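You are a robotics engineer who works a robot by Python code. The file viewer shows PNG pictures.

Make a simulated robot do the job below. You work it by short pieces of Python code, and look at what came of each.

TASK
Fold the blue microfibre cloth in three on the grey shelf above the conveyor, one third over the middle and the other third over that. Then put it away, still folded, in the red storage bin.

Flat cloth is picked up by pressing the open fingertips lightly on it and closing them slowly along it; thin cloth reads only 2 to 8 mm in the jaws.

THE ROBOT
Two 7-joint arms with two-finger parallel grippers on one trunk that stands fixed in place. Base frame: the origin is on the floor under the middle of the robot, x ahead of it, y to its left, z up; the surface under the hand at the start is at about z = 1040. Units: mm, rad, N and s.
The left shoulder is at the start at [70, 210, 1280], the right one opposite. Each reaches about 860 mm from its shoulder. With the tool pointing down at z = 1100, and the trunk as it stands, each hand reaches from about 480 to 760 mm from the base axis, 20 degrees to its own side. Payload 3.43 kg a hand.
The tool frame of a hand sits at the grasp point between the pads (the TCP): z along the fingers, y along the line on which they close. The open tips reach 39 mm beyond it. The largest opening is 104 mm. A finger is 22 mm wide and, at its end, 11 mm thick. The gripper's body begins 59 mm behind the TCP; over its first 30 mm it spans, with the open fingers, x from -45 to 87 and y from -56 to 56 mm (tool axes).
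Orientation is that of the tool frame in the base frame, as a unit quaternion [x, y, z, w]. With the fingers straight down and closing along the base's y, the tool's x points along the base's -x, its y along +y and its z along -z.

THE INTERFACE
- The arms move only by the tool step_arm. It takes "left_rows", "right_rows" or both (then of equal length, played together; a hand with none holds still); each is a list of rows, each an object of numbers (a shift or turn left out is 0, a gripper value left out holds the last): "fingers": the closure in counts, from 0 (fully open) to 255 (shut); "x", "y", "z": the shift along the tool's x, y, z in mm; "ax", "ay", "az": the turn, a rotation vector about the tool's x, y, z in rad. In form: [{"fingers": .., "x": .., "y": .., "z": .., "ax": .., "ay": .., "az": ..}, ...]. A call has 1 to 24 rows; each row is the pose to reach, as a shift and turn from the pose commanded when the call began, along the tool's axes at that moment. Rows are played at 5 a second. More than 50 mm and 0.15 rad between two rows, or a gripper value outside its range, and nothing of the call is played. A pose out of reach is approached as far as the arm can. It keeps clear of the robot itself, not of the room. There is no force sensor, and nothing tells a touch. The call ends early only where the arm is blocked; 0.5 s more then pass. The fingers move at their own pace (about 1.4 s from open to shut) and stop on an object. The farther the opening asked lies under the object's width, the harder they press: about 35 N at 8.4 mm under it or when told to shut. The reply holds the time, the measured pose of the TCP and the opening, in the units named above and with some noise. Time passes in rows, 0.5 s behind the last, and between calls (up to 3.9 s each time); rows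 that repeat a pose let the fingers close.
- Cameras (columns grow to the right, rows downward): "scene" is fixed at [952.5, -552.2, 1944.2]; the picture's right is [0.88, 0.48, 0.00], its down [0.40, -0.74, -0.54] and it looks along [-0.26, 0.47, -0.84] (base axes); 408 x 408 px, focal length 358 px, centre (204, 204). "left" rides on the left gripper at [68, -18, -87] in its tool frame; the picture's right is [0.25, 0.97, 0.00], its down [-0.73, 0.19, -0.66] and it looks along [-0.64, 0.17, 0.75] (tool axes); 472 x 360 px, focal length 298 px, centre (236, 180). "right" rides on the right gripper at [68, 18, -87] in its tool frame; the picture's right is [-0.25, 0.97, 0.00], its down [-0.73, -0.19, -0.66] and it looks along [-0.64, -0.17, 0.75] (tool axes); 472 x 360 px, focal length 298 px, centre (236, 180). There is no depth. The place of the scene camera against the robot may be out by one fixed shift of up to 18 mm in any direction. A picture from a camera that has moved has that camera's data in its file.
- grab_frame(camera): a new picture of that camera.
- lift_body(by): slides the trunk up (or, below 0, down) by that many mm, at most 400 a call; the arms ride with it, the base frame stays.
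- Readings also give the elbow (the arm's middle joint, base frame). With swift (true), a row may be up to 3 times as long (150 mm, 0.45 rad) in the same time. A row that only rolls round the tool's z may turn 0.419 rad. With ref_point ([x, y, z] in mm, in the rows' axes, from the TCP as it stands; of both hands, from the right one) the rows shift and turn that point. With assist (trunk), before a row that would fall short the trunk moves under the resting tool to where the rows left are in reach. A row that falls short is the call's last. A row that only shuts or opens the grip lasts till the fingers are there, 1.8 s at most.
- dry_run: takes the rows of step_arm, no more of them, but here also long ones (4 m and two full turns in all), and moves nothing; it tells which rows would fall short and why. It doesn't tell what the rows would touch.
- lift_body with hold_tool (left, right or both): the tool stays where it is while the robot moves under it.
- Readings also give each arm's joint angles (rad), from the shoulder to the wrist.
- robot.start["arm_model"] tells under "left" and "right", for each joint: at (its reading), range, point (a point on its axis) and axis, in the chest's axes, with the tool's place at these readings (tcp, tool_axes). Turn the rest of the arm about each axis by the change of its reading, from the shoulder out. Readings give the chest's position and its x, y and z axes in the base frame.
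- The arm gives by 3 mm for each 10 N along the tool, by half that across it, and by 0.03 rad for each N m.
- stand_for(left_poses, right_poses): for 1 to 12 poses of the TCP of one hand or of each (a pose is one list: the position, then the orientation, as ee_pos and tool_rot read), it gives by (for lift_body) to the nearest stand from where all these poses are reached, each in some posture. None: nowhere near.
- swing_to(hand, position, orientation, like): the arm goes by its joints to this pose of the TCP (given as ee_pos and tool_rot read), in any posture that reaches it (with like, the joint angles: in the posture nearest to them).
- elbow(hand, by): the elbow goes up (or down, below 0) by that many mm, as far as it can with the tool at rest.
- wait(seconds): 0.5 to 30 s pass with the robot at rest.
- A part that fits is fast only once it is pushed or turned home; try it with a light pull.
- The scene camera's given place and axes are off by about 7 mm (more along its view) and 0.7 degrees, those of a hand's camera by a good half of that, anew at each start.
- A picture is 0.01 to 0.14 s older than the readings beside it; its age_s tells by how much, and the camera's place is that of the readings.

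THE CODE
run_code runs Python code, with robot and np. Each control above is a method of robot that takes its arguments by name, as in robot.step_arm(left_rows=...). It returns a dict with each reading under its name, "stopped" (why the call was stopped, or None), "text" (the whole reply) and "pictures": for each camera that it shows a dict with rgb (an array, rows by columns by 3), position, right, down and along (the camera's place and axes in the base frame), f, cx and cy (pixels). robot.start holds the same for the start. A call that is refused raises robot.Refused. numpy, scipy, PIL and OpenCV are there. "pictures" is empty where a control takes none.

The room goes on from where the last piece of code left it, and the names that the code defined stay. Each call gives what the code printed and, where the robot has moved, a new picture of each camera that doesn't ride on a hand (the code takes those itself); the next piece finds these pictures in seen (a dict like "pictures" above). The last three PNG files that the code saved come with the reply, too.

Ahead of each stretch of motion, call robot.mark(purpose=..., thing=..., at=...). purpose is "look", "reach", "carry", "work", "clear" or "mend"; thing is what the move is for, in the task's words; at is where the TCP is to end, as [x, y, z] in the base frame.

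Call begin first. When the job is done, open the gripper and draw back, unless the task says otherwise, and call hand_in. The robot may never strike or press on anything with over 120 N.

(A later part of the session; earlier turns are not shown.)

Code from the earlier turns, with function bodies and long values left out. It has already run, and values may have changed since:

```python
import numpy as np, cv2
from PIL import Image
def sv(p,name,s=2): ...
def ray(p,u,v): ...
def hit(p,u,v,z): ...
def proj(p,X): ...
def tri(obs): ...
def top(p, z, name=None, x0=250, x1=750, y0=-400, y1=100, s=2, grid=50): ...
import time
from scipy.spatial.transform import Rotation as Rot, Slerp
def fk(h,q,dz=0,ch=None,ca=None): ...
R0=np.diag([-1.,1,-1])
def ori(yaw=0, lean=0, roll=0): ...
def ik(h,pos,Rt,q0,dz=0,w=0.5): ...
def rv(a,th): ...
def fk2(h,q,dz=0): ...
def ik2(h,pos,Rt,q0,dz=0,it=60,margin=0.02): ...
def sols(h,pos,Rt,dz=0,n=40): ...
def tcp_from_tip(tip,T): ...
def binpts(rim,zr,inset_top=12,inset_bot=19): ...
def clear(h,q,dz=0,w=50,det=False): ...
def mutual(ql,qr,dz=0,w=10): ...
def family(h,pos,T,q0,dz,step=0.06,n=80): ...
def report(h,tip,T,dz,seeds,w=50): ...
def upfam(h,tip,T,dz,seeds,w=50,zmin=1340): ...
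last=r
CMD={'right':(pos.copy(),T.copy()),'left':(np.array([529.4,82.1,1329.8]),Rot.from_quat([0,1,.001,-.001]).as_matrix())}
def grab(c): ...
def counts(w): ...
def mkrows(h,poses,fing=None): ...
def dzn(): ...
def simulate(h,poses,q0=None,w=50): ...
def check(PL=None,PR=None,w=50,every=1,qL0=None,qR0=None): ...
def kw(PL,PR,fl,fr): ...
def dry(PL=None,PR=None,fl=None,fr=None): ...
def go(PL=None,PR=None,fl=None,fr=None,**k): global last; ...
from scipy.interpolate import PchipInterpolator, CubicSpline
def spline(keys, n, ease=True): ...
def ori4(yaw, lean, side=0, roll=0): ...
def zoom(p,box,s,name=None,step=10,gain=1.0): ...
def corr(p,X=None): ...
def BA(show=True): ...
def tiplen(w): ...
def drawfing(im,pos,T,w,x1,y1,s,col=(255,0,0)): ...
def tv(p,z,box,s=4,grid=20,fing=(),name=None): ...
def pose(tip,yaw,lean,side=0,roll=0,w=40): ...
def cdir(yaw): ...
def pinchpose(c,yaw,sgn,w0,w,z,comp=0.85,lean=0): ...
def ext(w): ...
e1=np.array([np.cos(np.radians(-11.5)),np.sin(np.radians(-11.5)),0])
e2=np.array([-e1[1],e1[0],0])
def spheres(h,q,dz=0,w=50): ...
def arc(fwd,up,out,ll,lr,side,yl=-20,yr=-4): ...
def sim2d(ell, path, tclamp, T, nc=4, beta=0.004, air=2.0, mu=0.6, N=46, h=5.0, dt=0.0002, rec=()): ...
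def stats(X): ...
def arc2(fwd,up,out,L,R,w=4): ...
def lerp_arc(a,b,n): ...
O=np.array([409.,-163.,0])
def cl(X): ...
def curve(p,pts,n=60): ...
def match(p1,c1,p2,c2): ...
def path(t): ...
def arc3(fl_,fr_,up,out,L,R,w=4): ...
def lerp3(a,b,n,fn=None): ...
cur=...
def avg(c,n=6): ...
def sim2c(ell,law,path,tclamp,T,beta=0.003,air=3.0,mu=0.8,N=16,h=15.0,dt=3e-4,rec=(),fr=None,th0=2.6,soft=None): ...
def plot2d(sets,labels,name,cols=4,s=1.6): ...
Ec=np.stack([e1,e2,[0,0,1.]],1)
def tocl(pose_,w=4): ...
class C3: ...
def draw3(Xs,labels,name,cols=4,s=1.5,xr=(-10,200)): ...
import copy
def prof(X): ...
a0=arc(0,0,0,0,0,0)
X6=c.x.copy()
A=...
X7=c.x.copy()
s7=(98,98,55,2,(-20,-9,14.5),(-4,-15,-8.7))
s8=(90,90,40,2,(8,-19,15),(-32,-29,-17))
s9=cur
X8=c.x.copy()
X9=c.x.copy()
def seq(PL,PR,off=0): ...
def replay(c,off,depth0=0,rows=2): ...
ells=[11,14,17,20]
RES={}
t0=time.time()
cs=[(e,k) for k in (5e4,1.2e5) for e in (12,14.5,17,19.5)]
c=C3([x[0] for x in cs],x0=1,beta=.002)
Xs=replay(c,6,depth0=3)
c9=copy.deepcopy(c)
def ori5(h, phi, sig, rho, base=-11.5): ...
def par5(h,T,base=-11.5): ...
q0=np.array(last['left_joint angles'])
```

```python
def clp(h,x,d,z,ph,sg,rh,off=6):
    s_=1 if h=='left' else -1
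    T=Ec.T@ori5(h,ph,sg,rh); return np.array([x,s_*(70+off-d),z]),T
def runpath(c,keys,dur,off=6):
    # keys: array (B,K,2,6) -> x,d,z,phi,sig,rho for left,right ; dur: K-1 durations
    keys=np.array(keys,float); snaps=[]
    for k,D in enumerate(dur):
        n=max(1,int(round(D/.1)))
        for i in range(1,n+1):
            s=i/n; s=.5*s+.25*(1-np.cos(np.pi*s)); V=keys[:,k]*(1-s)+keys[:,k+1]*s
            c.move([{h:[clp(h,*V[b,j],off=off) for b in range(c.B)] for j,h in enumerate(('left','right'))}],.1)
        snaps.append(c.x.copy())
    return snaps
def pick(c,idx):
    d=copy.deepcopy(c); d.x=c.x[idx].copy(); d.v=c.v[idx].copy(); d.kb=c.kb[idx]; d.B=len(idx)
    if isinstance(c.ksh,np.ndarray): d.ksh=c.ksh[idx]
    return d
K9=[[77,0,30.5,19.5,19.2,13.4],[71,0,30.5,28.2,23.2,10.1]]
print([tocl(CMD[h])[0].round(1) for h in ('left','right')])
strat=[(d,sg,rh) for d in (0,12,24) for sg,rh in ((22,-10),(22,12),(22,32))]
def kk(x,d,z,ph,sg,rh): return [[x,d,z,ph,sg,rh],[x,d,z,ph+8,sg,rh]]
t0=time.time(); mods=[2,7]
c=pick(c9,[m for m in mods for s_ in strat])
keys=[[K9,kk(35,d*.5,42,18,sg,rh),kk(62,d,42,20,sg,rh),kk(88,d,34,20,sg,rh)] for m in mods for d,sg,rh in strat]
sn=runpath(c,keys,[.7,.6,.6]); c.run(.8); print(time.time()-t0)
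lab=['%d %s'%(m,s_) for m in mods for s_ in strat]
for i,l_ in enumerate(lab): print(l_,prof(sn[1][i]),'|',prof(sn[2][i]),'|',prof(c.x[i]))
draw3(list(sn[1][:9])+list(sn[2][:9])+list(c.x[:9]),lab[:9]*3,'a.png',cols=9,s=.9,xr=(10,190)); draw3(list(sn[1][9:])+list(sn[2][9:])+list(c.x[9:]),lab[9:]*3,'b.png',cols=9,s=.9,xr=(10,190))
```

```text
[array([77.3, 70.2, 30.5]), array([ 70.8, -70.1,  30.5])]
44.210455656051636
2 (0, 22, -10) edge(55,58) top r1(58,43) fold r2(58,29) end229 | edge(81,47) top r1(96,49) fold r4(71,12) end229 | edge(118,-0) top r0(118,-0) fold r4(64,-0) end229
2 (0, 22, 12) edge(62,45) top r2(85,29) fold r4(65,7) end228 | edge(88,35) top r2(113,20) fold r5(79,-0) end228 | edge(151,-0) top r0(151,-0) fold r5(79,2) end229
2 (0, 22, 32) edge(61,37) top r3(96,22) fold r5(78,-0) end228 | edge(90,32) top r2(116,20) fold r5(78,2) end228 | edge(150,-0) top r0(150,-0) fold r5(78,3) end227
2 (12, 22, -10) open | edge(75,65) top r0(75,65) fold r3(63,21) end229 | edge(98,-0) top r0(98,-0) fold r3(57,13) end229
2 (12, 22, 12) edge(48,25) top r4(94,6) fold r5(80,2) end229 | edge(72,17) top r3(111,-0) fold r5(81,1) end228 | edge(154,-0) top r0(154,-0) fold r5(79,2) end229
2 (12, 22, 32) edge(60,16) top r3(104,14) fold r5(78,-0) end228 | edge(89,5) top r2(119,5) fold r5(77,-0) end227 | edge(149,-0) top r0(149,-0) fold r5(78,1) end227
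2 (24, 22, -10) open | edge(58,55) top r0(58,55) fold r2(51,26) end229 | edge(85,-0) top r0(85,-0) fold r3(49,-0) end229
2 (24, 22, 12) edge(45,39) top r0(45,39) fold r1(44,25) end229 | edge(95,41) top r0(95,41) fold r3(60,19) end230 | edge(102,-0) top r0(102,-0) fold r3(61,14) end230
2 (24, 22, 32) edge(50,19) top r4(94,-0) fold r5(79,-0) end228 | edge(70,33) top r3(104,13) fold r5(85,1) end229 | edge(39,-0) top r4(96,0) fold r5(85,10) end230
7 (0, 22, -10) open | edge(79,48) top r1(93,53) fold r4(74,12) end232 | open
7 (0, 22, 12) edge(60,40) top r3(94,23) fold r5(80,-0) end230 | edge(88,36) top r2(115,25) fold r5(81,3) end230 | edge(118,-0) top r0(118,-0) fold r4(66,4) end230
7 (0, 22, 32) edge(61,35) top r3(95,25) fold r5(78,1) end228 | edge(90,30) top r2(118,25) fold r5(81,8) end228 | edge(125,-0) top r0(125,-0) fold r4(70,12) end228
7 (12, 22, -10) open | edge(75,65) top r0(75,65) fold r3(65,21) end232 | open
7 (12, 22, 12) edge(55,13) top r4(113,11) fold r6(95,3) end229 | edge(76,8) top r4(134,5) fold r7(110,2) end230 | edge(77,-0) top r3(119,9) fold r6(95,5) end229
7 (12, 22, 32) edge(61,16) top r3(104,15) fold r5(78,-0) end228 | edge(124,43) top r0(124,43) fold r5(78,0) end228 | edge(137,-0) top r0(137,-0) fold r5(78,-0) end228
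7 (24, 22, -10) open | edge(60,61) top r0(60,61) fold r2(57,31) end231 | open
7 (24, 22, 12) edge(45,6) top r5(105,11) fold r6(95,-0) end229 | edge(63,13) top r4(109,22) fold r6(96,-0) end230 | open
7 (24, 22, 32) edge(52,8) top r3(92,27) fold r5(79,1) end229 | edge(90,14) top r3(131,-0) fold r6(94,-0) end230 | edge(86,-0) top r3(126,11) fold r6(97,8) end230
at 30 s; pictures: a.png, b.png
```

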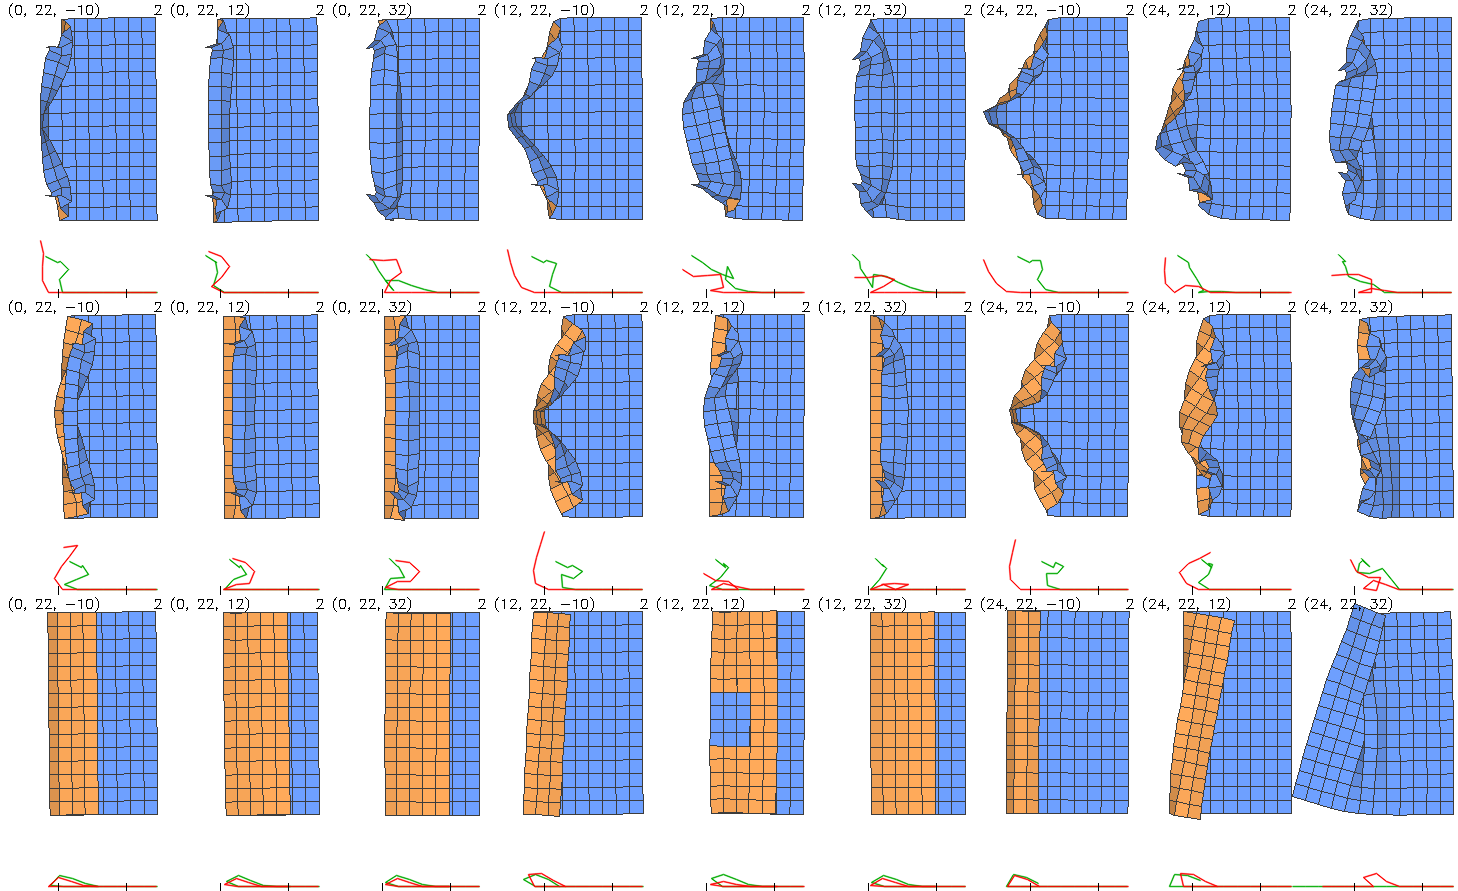

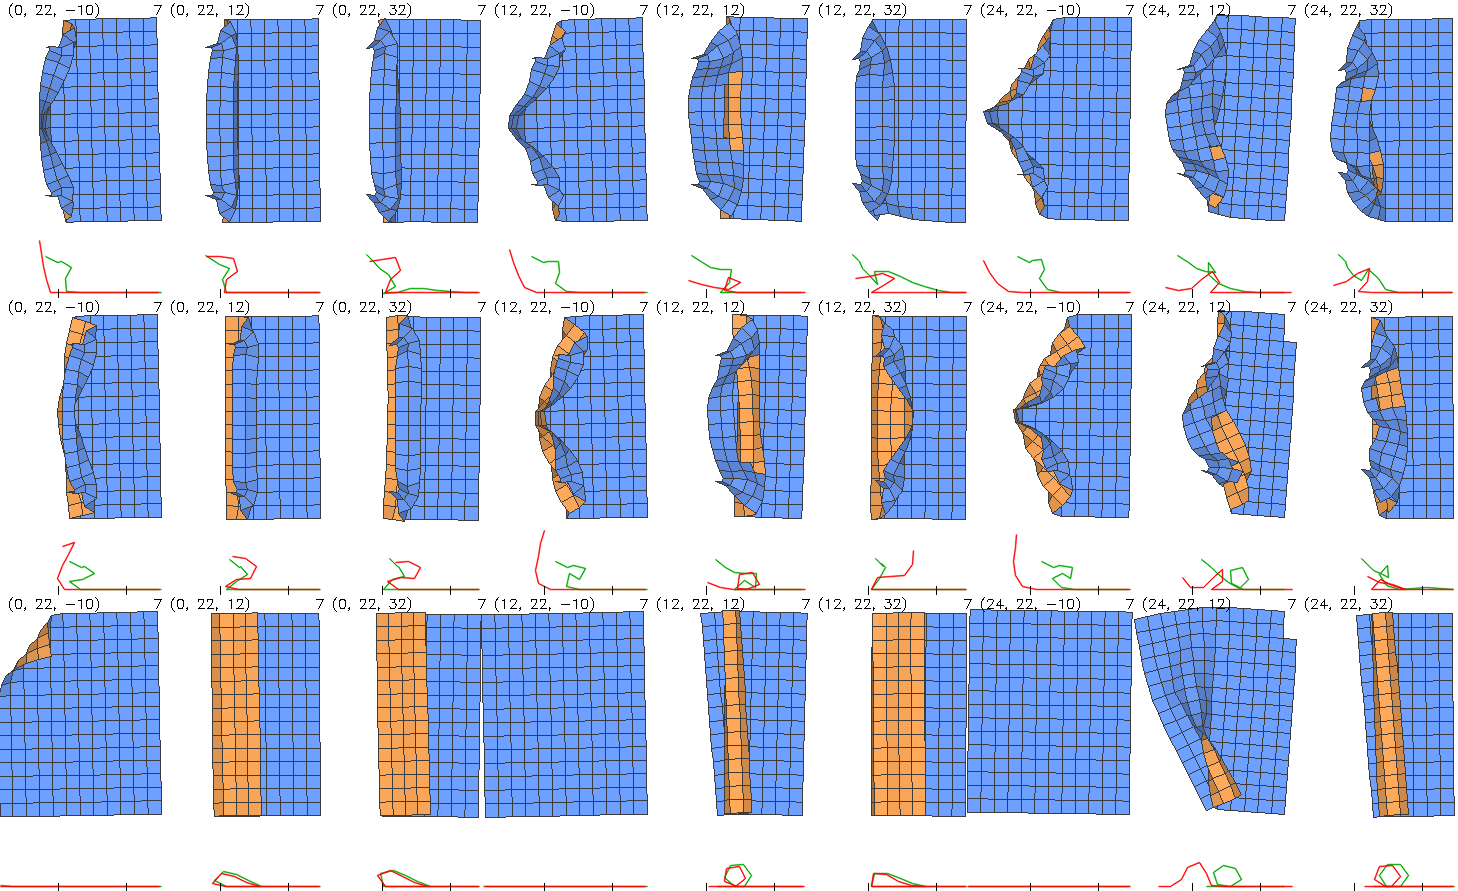

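```python
strat=[(32,45,88,34),(32,45,98,30),(32,45,106,24),(22,40,98,30),(42,50,98,30)]
t0=time.time(); mods=[0,1,2,6]
c=pick(c9,[m for m in mods for s_ in strat])
keys=[[K9,kk(xb,0,zb,18,21,14),kk(64,0,38,20,21,16),kk(xe,0,ze,20,21,18)] for m in mods for xb,zb,xe,ze in strat]
sn=runpath(c,keys,[.7,.6,.7]); c.run(.8); print(time.time()-t0)
lab=['%d %s'%(m,s_) for m in mods for s_ in strat]
for i,l_ in enumerate(lab): print(l_,prof(sn[0][i])[-22:],'|',prof(sn[1][i])[-22:],'|',prof(sn[2][i]),'|',prof(c.x[i]))
draw3(list(sn[0][:10])+list(sn[2][:10])+list(c.x[:10]),lab[:10]*3,'a.png',cols=10,s=.85,xr=(10,190))
```

```text
50.0711886882782
0 (32, 45, 88, 34)  fold r6(93,-0) end228 |  fold r6(93,-0) end228 | edge(87,33) top r3(128,14) fold r6(93,-0) end228 | edge(93,-0) top r3(138,-0) fold r6(93,-0) end228
0 (32, 45, 98, 30)  fold r6(93,-0) end228 |  fold r6(93,-0) end228 | edge(97,28) top r3(136,7) fold r6(93,-0) end228 | edge(93,-0) top r3(138,-0) fold r6(93,-0) end228
0 (32, 45, 106, 24)  fold r6(93,-0) end228 |  fold r6(93,-0) end228 | edge(105,21) top r3(138,-0) fold r6(93,-0) end228 | edge(104,-0) top r3(138,-0) fold r6(93,-0) end228
0 (22, 40, 98, 30) open | ) fold r4(66,8) end228 | edge(99,29) top r2(120,12) fold r5(79,0) end228 | edge(94,-0) top r2(123,-0) fold r5(79,-0) end229
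0 (42, 50, 98, 30)  fold r6(93,-0) end228 |  fold r6(93,-0) end228 | edge(97,28) top r3(136,7) fold r6(93,-0) end228 | edge(93,-0) top r3(138,-0) fold r6(93,-0) end228
1 (32, 45, 88, 34)  fold r6(93,-0) end228 |  fold r5(86,13) end228 | edge(87,31) top r3(128,14) fold r6(93,-0) end227 | edge(94,-0) top r3(138,-0) fold r6(93,-0) end227
1 (32, 45, 98, 30)  fold r6(93,-0) end228 |  fold r5(86,13) end228 | edge(97,27) top r3(135,8) fold r6(93,-0) end227 | edge(97,-0) top r3(139,-0) fold r6(94,-0) end227
1 (32, 45, 106, 24)  fold r6(93,-0) end228 |  fold r5(86,13) end228 | edge(105,21) top r3(137,0) fold r6(93,-0) end227 | edge(182,-0) top r0(182,-0) fold r6(92,-0) end227
1 (22, 40, 98, 30) open | ) fold r4(66,8) end228 | edge(100,30) top r2(122,13) fold r5(80,6) end228 | edge(152,-0) top r0(152,-0) fold r5(79,-0) end228
1 (42, 50, 98, 30) open | ) fold r4(66,8) end228 | edge(99,29) top r2(122,13) fold r5(80,6) end229 | edge(152,-0) top r0(152,-0) fold r5(79,-0) end229
2 (32, 45, 88, 34) open | ) fold r4(65,5) end229 | edge(89,34) top r2(115,21) fold r5(79,0) end229 | edge(152,-0) top r0(152,-0) fold r5(80,3) end229
2 (32, 45, 98, 30) open | ) fold r4(65,5) end229 | edge(100,31) top r2(123,14) fold r5(82,8) end229 | edge(152,-0) top r0(152,-0) fold r5(80,2) end229
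2 (32, 45, 106, 24) open | ) fold r4(65,5) end229 | edge(107,23) top r2(133,11) fold r6(94,-0) end229 | edge(177,-0) top r0(177,-0) fold r6(94,-0) end229
2 (22, 40, 98, 30) open | ) fold r4(65,6) end228 | edge(100,31) top r2(123,14) fold r5(81,8) end229 | edge(150,-0) top r0(150,-0) fold r5(79,2) end229
2 (42, 50, 98, 30) open | ) fold r4(65,6) end229 | edge(100,31) top r2(123,14) fold r5(82,8) end229 | edge(152,-0) top r0(152,-0) fold r5(80,2) end229
6 (32, 45, 88, 34) ) fold r5(82,9) end228 |  fold r6(93,-0) end228 | edge(86,30) top r3(128,18) fold r6(92,-0) end227 | edge(100,-0) top r3(135,-0) fold r6(92,-0) end227
6 (32, 45, 98, 30) ) fold r5(82,9) end228 |  fold r6(93,-0) end228 | edge(96,26) top r3(134,9) fold r6(93,-0) end227 | edge(180,-0) top r0(180,-0) fold r6(93,4) end228
6 (32, 45, 106, 24) ) fold r5(82,9) end228 |  fold r6(93,-0) end228 | edge(105,21) top r3(136,1) fold r6(93,1) end227 | edge(181,-0) top r0(181,-0) fold r6(93,4) end228
6 (22, 40, 98, 30) open |  fold r5(75,-0) end224 | edge(97,27) top r3(133,7) fold r6(90,1) end225 | edge(179,-0) top r0(179,-0) fold r6(91,4) end225
6 (42, 50, 98, 30) ) fold r5(81,6) end229 | ) fold r5(79,0) end229 | edge(97,27) top r3(129,7) fold r6(94,-0) end229 | edge(182,-0) top r0(182,-0) fold r6(95,5) end229
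at 30 s; pictures: a.png
```

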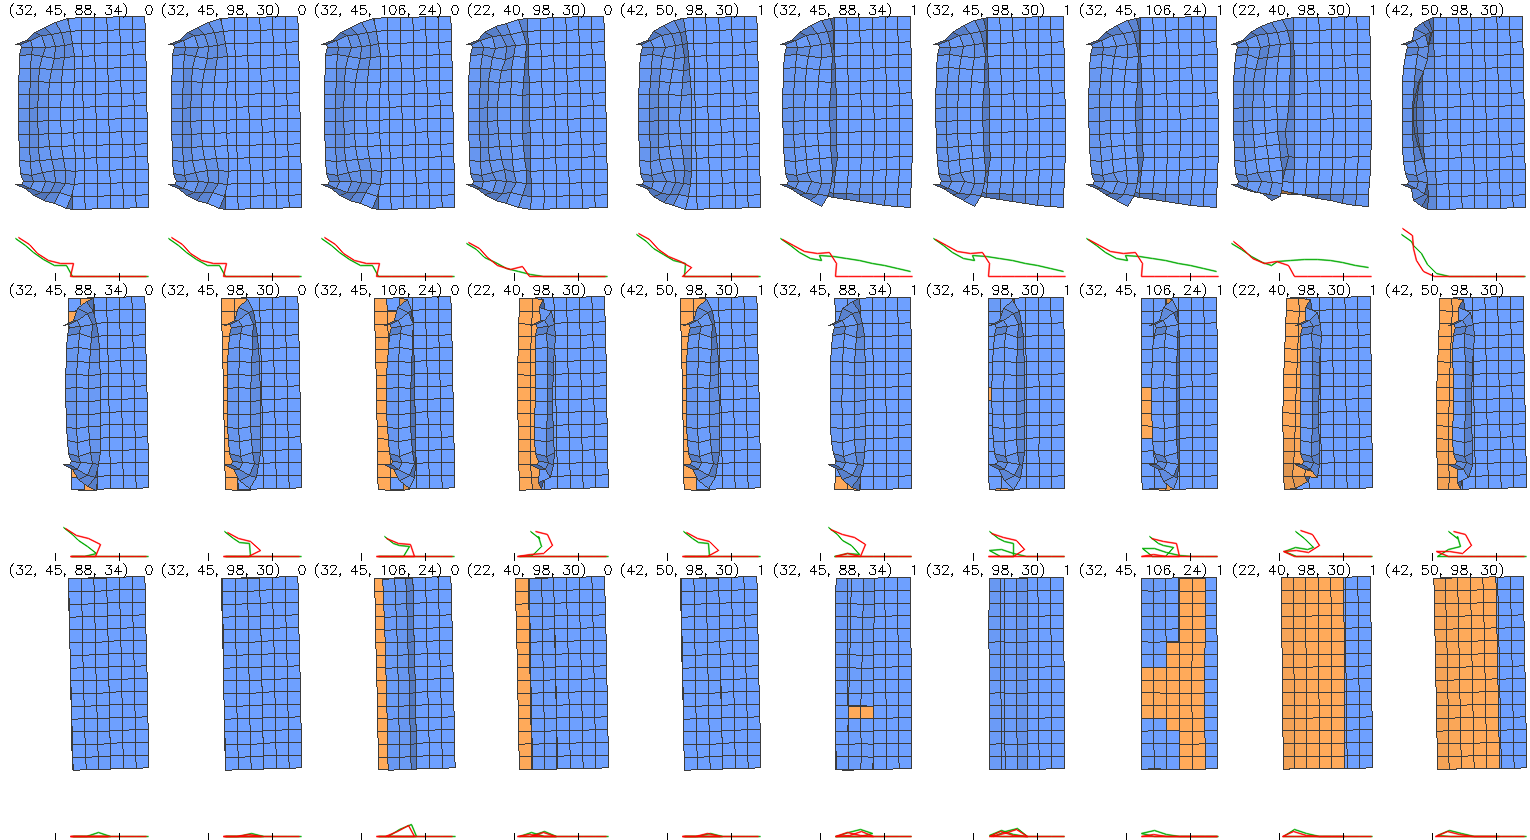

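```python
def cp(h,x,d,z,ph,sg,rh,w=4,base=-11.5):
    s_=1 if h=='left' else -1; T=ori5(h,ph,sg,rh,base); tip=O+[0,0,1043.5]+Ec@np.array([x,s_*(70.1-d),z]); return tip-tiplen(w)*T[:,2],T
def cpath(keys,n,ts=None,ease=True):
    K=np.array(keys,float); ts=np.linspace(0,1,len(K)) if ts is None else np.array(ts,float); f=PchipInterpolator(ts,K); s=np.arange(1,n+1)/n
    if ease: s=0.6*s+0.4*(1-np.cos(np.pi*s))/2
    V=f(ts[0]+s*(ts[-1]-ts[0])); return [cp('left',*v[0]) for v in V],[cp('right',*v[1]) for v in V]
def k2(x,z,pl,pr,sg=20,rh=13,d=0,dx=0): return [[x,d,z,pl,sg,rh],[x+dx,d,z,pr,sg,rh]]
KD=[K9,k2(66,52,19,26),k2(22,48,18,22,rh=8),k2(-38,38,18,20,rh=5)]
PL,PR=cpath(KD,13,[0,.22,.55,1]); ql,qr=check(PL,PR,w=4,every=3); 
KF=[KD[-1],k2(5,38,24,30,rh=12),k2(40,31,28,38,rh=18)]
PL2,PR2=cpath(KF,9); check(PL2,PR2,w=4,every=3,qL0=ql,qR0=qr); dry(PL+PL2,PR+PR2)
mods=[0,1,2,6]; c=pick(c9,mods); sn=runpath(c,[KD+KF[1:] for m in mods],[.5,.7,.9,.8,.8]); c.run(.8)
for i in range(4): print(prof(sn[2][i]),sn[2][i][-1,8,0].round(),'|',prof(sn[3][i]),'|',prof(sn[4][i]),'|',prof(c.x[i]))
draw3(list(sn[2])+list(sn[4])+list(c.x),['']*12,'a.png',cols=6,s=1,xr=(-60,200))
```

```text
0 l e0 [ 1.53 -0.26 -1.98  0.67 -1.26  0.75  2.65] elbz 1407 r25 g51 s75 | r e0 [ 1.6   0.74 -2.03  1.36 -1.16  0.72  2.7 ] elbz 1429 r49 g286 s73 |  mut 94
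 3 l e0 [ 1.53 -0.15 -1.81  0.88 -1.29  0.59  2.73] elbz 1413 r45 g49 s89 | r e0 [ 1.64  0.78 -2.    1.48 -1.17  0.64  2.78] elbz 1440 r63 g275 s88 |  mut 91
 6 l e0 [ 1.49 -0.01 -1.7   1.22 -1.27  0.4   2.83] elbz 1401 r86 g37 s85 | r e0 [ 1.63  0.91 -1.96  1.75 -1.1   0.48  2.84] elbz 1437 r115 g270 s85 |  mut 90
 9 l e0 [ 1.45  0.06 -1.65  1.43 -1.25  0.3   2.92] elbz 1388 r121 g27 s80 | r e0 [ 1.61  0.98 -1.95  1.93 -1.06  0.37  2.89] elbz 1433 r155 g263 s80 |  mut 90
12 l e0 [ 1.42  0.09 -1.64  1.55 -1.24  0.24  2.98] elbz 1378 r142 g19 s75 | r e0 [ 1.6   1.02 -1.95  2.03 -1.04  0.3   2.92] elbz 1429 r181 g260 s75 |  mut 90
 0 l e0 [ 1.42  0.08 -1.64  1.49 -1.25  0.28  2.97] elbz 1380 r133 g22 s75 | r e0 [ 1.59  1.   -1.95  1.97 -1.05  0.35  2.92] elbz 1429 r168 g262 s74 |  mut 90
 3 l e0 [ 1.45 -0.02 -1.7   1.21 -1.3   0.45  2.89] elbz 1388 r88 g32 s75 | r e0 [ 1.59  0.88 -1.97  1.71 -1.12  0.56  2.89] elbz 1427 r113 g267 s74 |  mut 91
 6 l e0 [ 1.48 -0.18 -1.86  0.83 -1.35  0.69  2.76] elbz 1395 r45 g42 s71 | r e0 [ 1.58  0.73 -2.04  1.42 -1.21  0.77  2.82] elbz 1422 r63 g272 s69 |  mut 93
 8 l e0 [ 1.49 -0.29 -2.06  0.63 -1.32  0.91  2.71] elbz 1395 r29 g46 s67 | r e0 [ 1.57  0.65 -2.1   1.26 -1.25  0.87  2.76] elbz 1418 r45 g275 s65 |  mut 94
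every row is in reach
open 179.0 | edge(3,35) top r2(31,24) fold r4(13,0) end178 | edge(39,27) top r2(65,14) fold r5(29,-0) end179 | edge(44,-0) top r2(74,-0) fold r5(29,-0) end179
open 179.0 | edge(4,39) top r2(29,25) fold r4(13,-0) end178 | edge(40,29) top r2(65,14) fold r5(30,-0) end179 | edge(105,-0) top r0(105,-0) fold r5(30,-0) end179
open 179.0 | edge(5,41) top r2(28,25) fold r4(13,-0) end178 | edge(40,30) top r2(65,14) fold r5(29,-0) end179 | edge(103,-0) top r0(103,-0) fold r5(29,2) end179
open 178.0 | edge(3,38) top r2(29,27) fold r4(13,2) end178 | edge(39,29) top r2(66,17) fold r5(29,0) end179 | edge(103,-0) top r0(103,-0) fold r5(29,2) end179
at 30 s; pictures: scene, a.png
```

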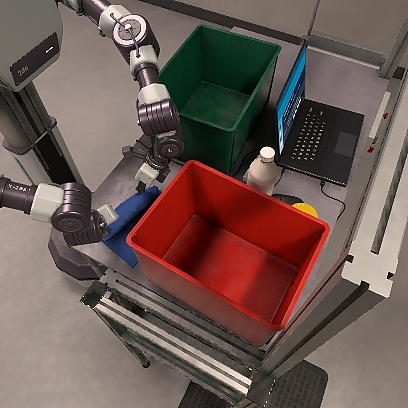

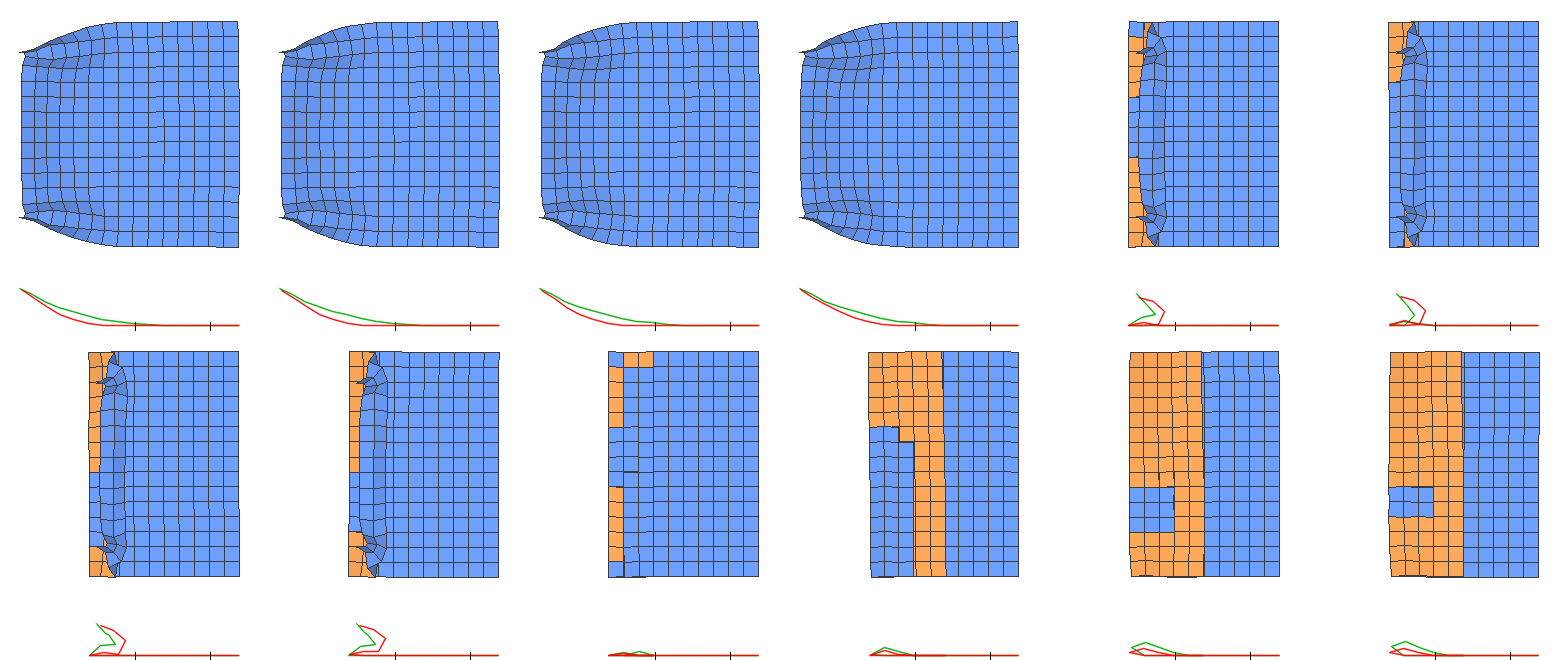

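```python
KD=[K9,k2(66,52,19,26,sg=18),k2(22,48,18,22,sg=16,rh=7),k2(-38,38,18,20,sg=14,rh=2)]
PL,PR=cpath(KD,13,[0,.22,.55,1]); ql,qr=check(PL,PR,w=4,every=6); dry(PL,PR)
robot.mark(purpose="mend",thing="blue microfibre cloth, free the misplaced fold",at=PR[-1][0].round(0).tolist())
r=go(PL,PR)
L10=grab('left');R10=grab('right');S10=avg('scene',4)
sv(L10,'a.png');sv(R10,'b.png');zoom(S10,(50,140,190,280),7,'c.png',gain=1.3);
```

```text
0 l e0 [ 1.53 -0.27 -1.99  0.66 -1.26  0.76  2.65] elbz 1408 r25 g54 s76 | r e0 [ 1.6   0.74 -2.03  1.36 -1.16  0.72  2.7 ] elbz 1430 r48 g285 s73 |  mut 92
 6 l e0 [ 1.52 -0.07 -1.74  1.18 -1.29  0.42  2.81] elbz 1411 r88 g53 s86 | r e0 [ 1.65  0.86 -1.98  1.75 -1.14  0.46  2.84] elbz 1444 r112 g263 s86 |  mut 75
12 l e0 [ 1.47  0.01 -1.69  1.5  -1.29  0.27  2.95] elbz 1395 r144 g43 s77 | r e0 [ 1.63  0.94 -1.97  2.03 -1.1   0.28  2.93] elbz 1437 r174 g248 s76 |  mut 66
every row is in reach
stopped: None clock 32.8 chest z 1431.9
left pos [393.3, -84.8, 1104.0] err [-1.1 -2.6 -0.8] rot err [ 0.009 -0.003  0.004] w 4.1 q [1.475, 0.026, -1.688, 1.546, -1.271, 0.262, 2.974] elb [425.9, 189.1, 1394.5]
right pos [364.9, -231.7, 1104.4] err [ 0.1  0.1 -0.2] rot err [-0.008  0.006 -0.   ] w 4.1 q [1.639, 0.948, -1.969, 2.059, -1.098, 0.276, 2.944] elb [301.0, -483.1, 1437.3]
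at 33 s; pictures: scene, a.png, b.png, c.png
```

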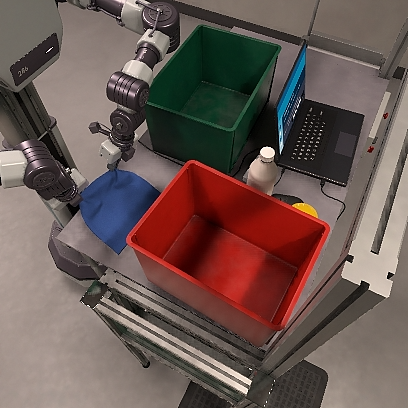

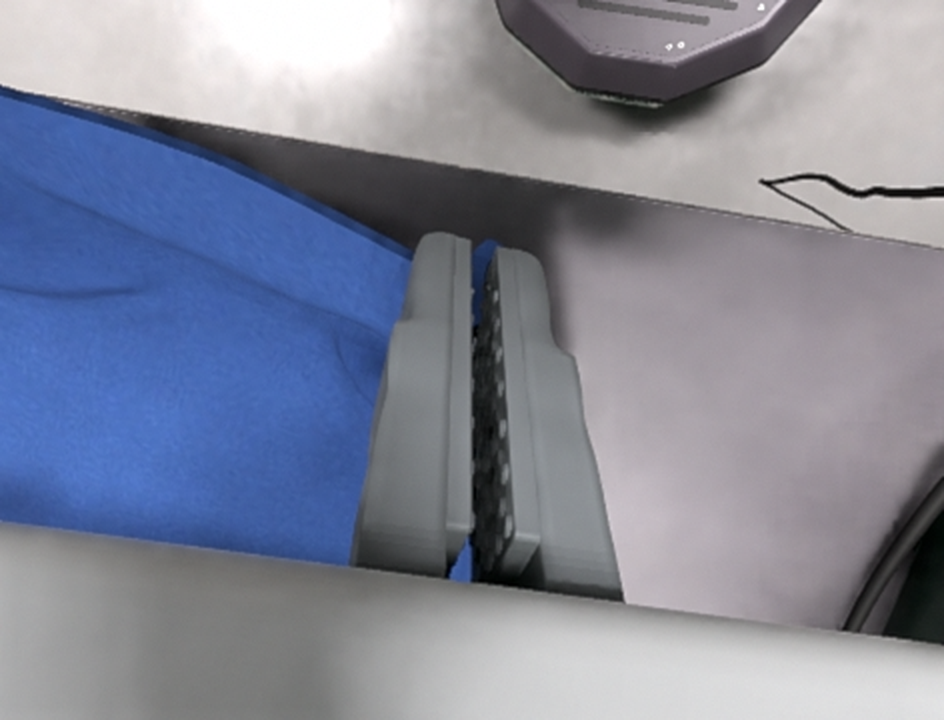

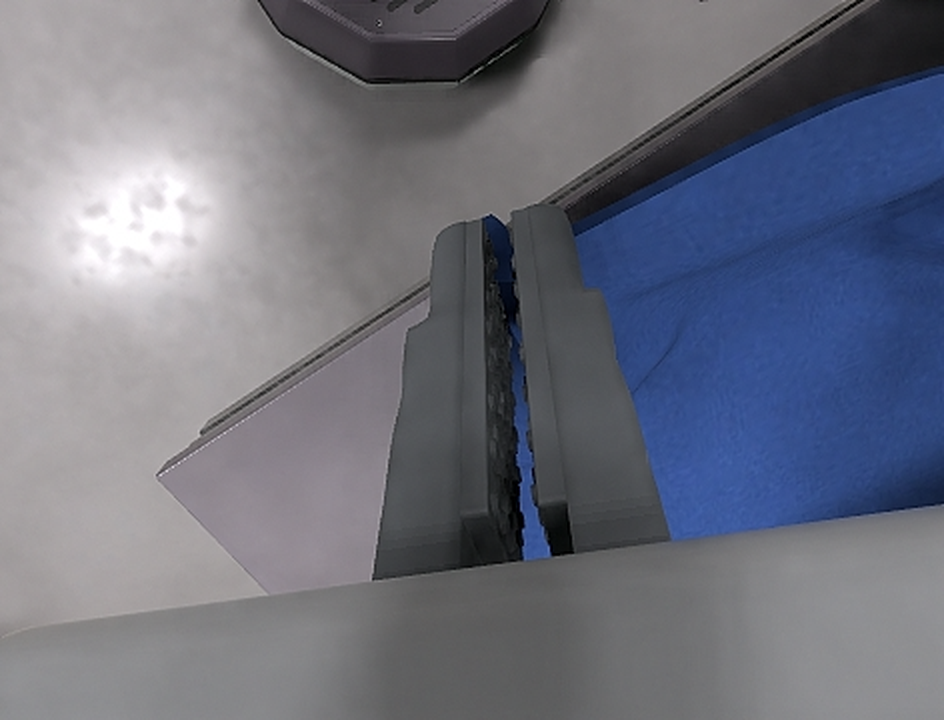

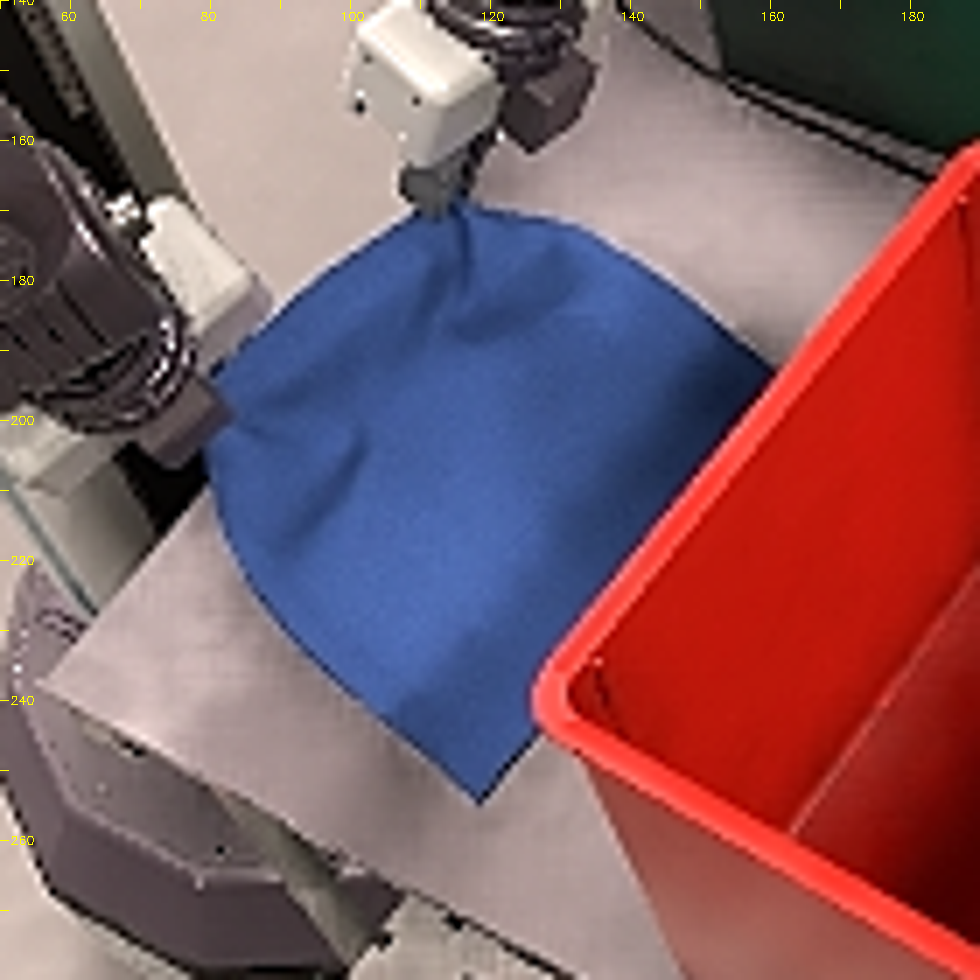

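```python
def tvc(p,z,box=(-70,230,-150,150),s=3,grid=25,name=None,gain=1.3):
    # top view in the cloth frame: up = e1, left = e2
    p=corr(p); x0,x1,y0,y1=box; xs=x1-(np.arange((x1-x0)*s)+.5)/s; ys=y1-(np.arange((y1-y0)*s)+.5)/s; X,Y=np.meshgrid(xs,ys,indexing='ij')
    W=O+X.ravel()[:,None]*e1+Y.ravel()[:,None]*e2+[0,0,z]; uv=proj(p,W); uv[((W-p['position'])@p['along'])<5]=-99; uv=uv.reshape(X.shape+(2,)).astype(np.float32)
    im=cv2.remap(np.clip(p['rgb']*gain,0,255).astype(np.uint8),uv[...,0]-.5,uv[...,1]-.5,cv2.INTER_CUBIC); ov=im.copy()
    for x in range(-(-x0//grid)*grid,x1,grid):
        r=int((x1-x)*s); cv2.line(ov,(0,r),(im.shape[1],r),(255,255,0),1); cv2.putText(im,str(x),(2,r-2),0,.45,(255,255,0),1); cv2.putText(ov,str(x),(2,r-2),0,.45,(255,255,0),1)
    for y in range(-(-y0//grid)*grid,y1,grid):
        c=int((y1-y)*s); cv2.line(ov,(c,0),(c,im.shape[0]),(255,255,0),1); cv2.putText(im,str(y),(c+2,12),0,.45,(255,255,0),1); cv2.putText(ov,str(y),(c+2,12),0,.45,(255,255,0),1)
    im=cv2.addWeighted(im,.55,ov,.45,0)
    if name: Image.fromarray(im).save(name)
    return im
print(cl(hit(corr(S10),118.4,254.8,1046)))
tvc(S10,1046,name='a.png');
```

```text
[165.0, -109.0, 1046.0]
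at 33 s; pictures: a.png
```

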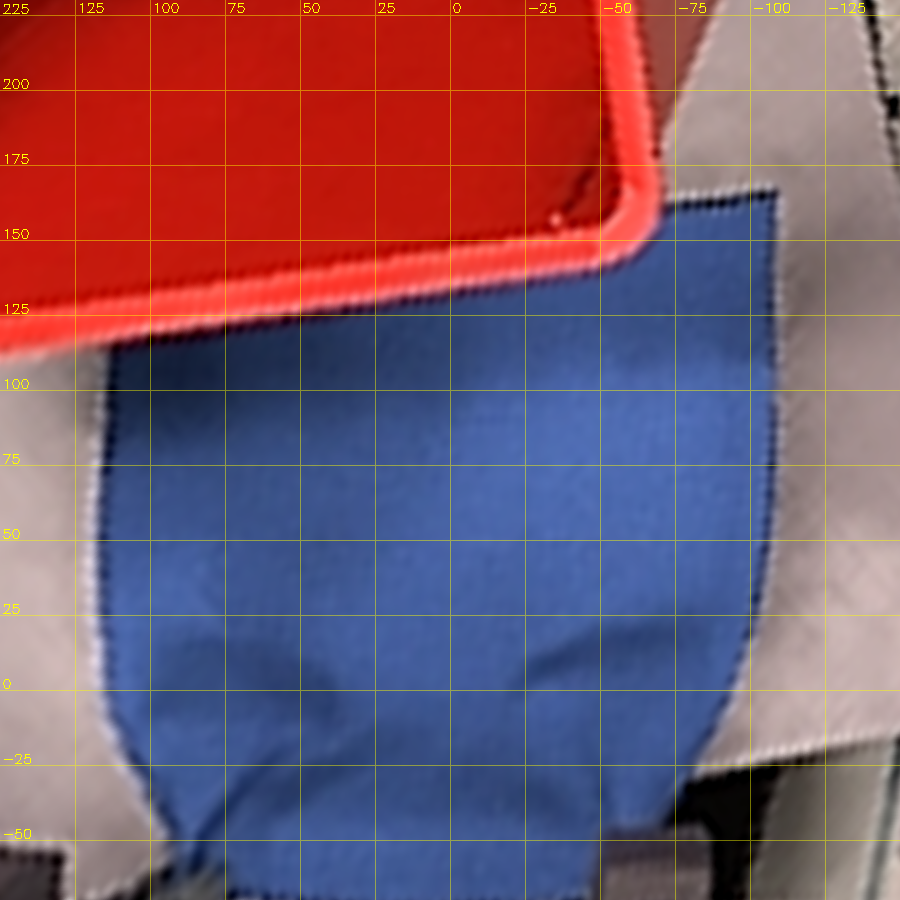

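```python
KF=[KD[-1],k2(-8,36,21,25,sg=17,rh=8),k2(20,32,25,30,sg=20,rh=14)]
PL,PR=cpath(KF,8); check(PL,PR,w=4,every=7); dry(PL,PR)
robot.mark(purpose="work",thing="blue microfibre cloth, fold near third",at=PR[-1][0].round(0).tolist())
r=go(PL,PR); KC=KF[-1]
L11=grab('left');R11=grab('right');S11=avg('scene',4)
Image.fromarray(np.hstack([L11['rgb'],R11['rgb']])).resize((1416,540),Image.LANCZOS).save('a.png')
Image.fromarray(np.vstack([tvc(p,1052,(-30,120,-150,150),4) for p in (L11,R11)])).save('b.png'); tvc(S11,1048,name='c.png');
```

```text
0 l e0 [ 1.48  0.01 -1.7   1.47 -1.28  0.3   2.95] elbz 1395 r139 g42 s76 | r e0 [ 1.64  0.94 -1.97  2.   -1.1   0.31  2.92] elbz 1435 r168 g251 s76 |  mut 69
 7 l e0 [ 1.47 -0.11 -1.79  0.99 -1.31  0.58  2.82] elbz 1392 r60 g38 s69 | r e0 [ 1.59  0.82 -2.    1.58 -1.14  0.63  2.87] elbz 1424 r88 g269 s68 |  mut 92
every row is in reach
stopped: None clock 34.9 chest z 1435.8
left pos [454.7, -94.5, 1098.0] err [ 0.6 -2.7  1. ] rot err [0.007 0.001 0.009] w 4.1 q [1.459, -0.086, -1.77, 1.038, -1.293, 0.548, 2.836] elb [417.4, 149.9, 1392.5]
right pos [425.7, -243.1, 1097.4] err [1.2 3.4 1.3] rot err [-0.005  0.002 -0.009] w 4.1 q [1.566, 0.833, -1.969, 1.607, -1.136, 0.6, 2.885] elb [331.3, -453.0, 1424.4]
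at 35 s; pictures: scene, a.png, b.png, c.png
```

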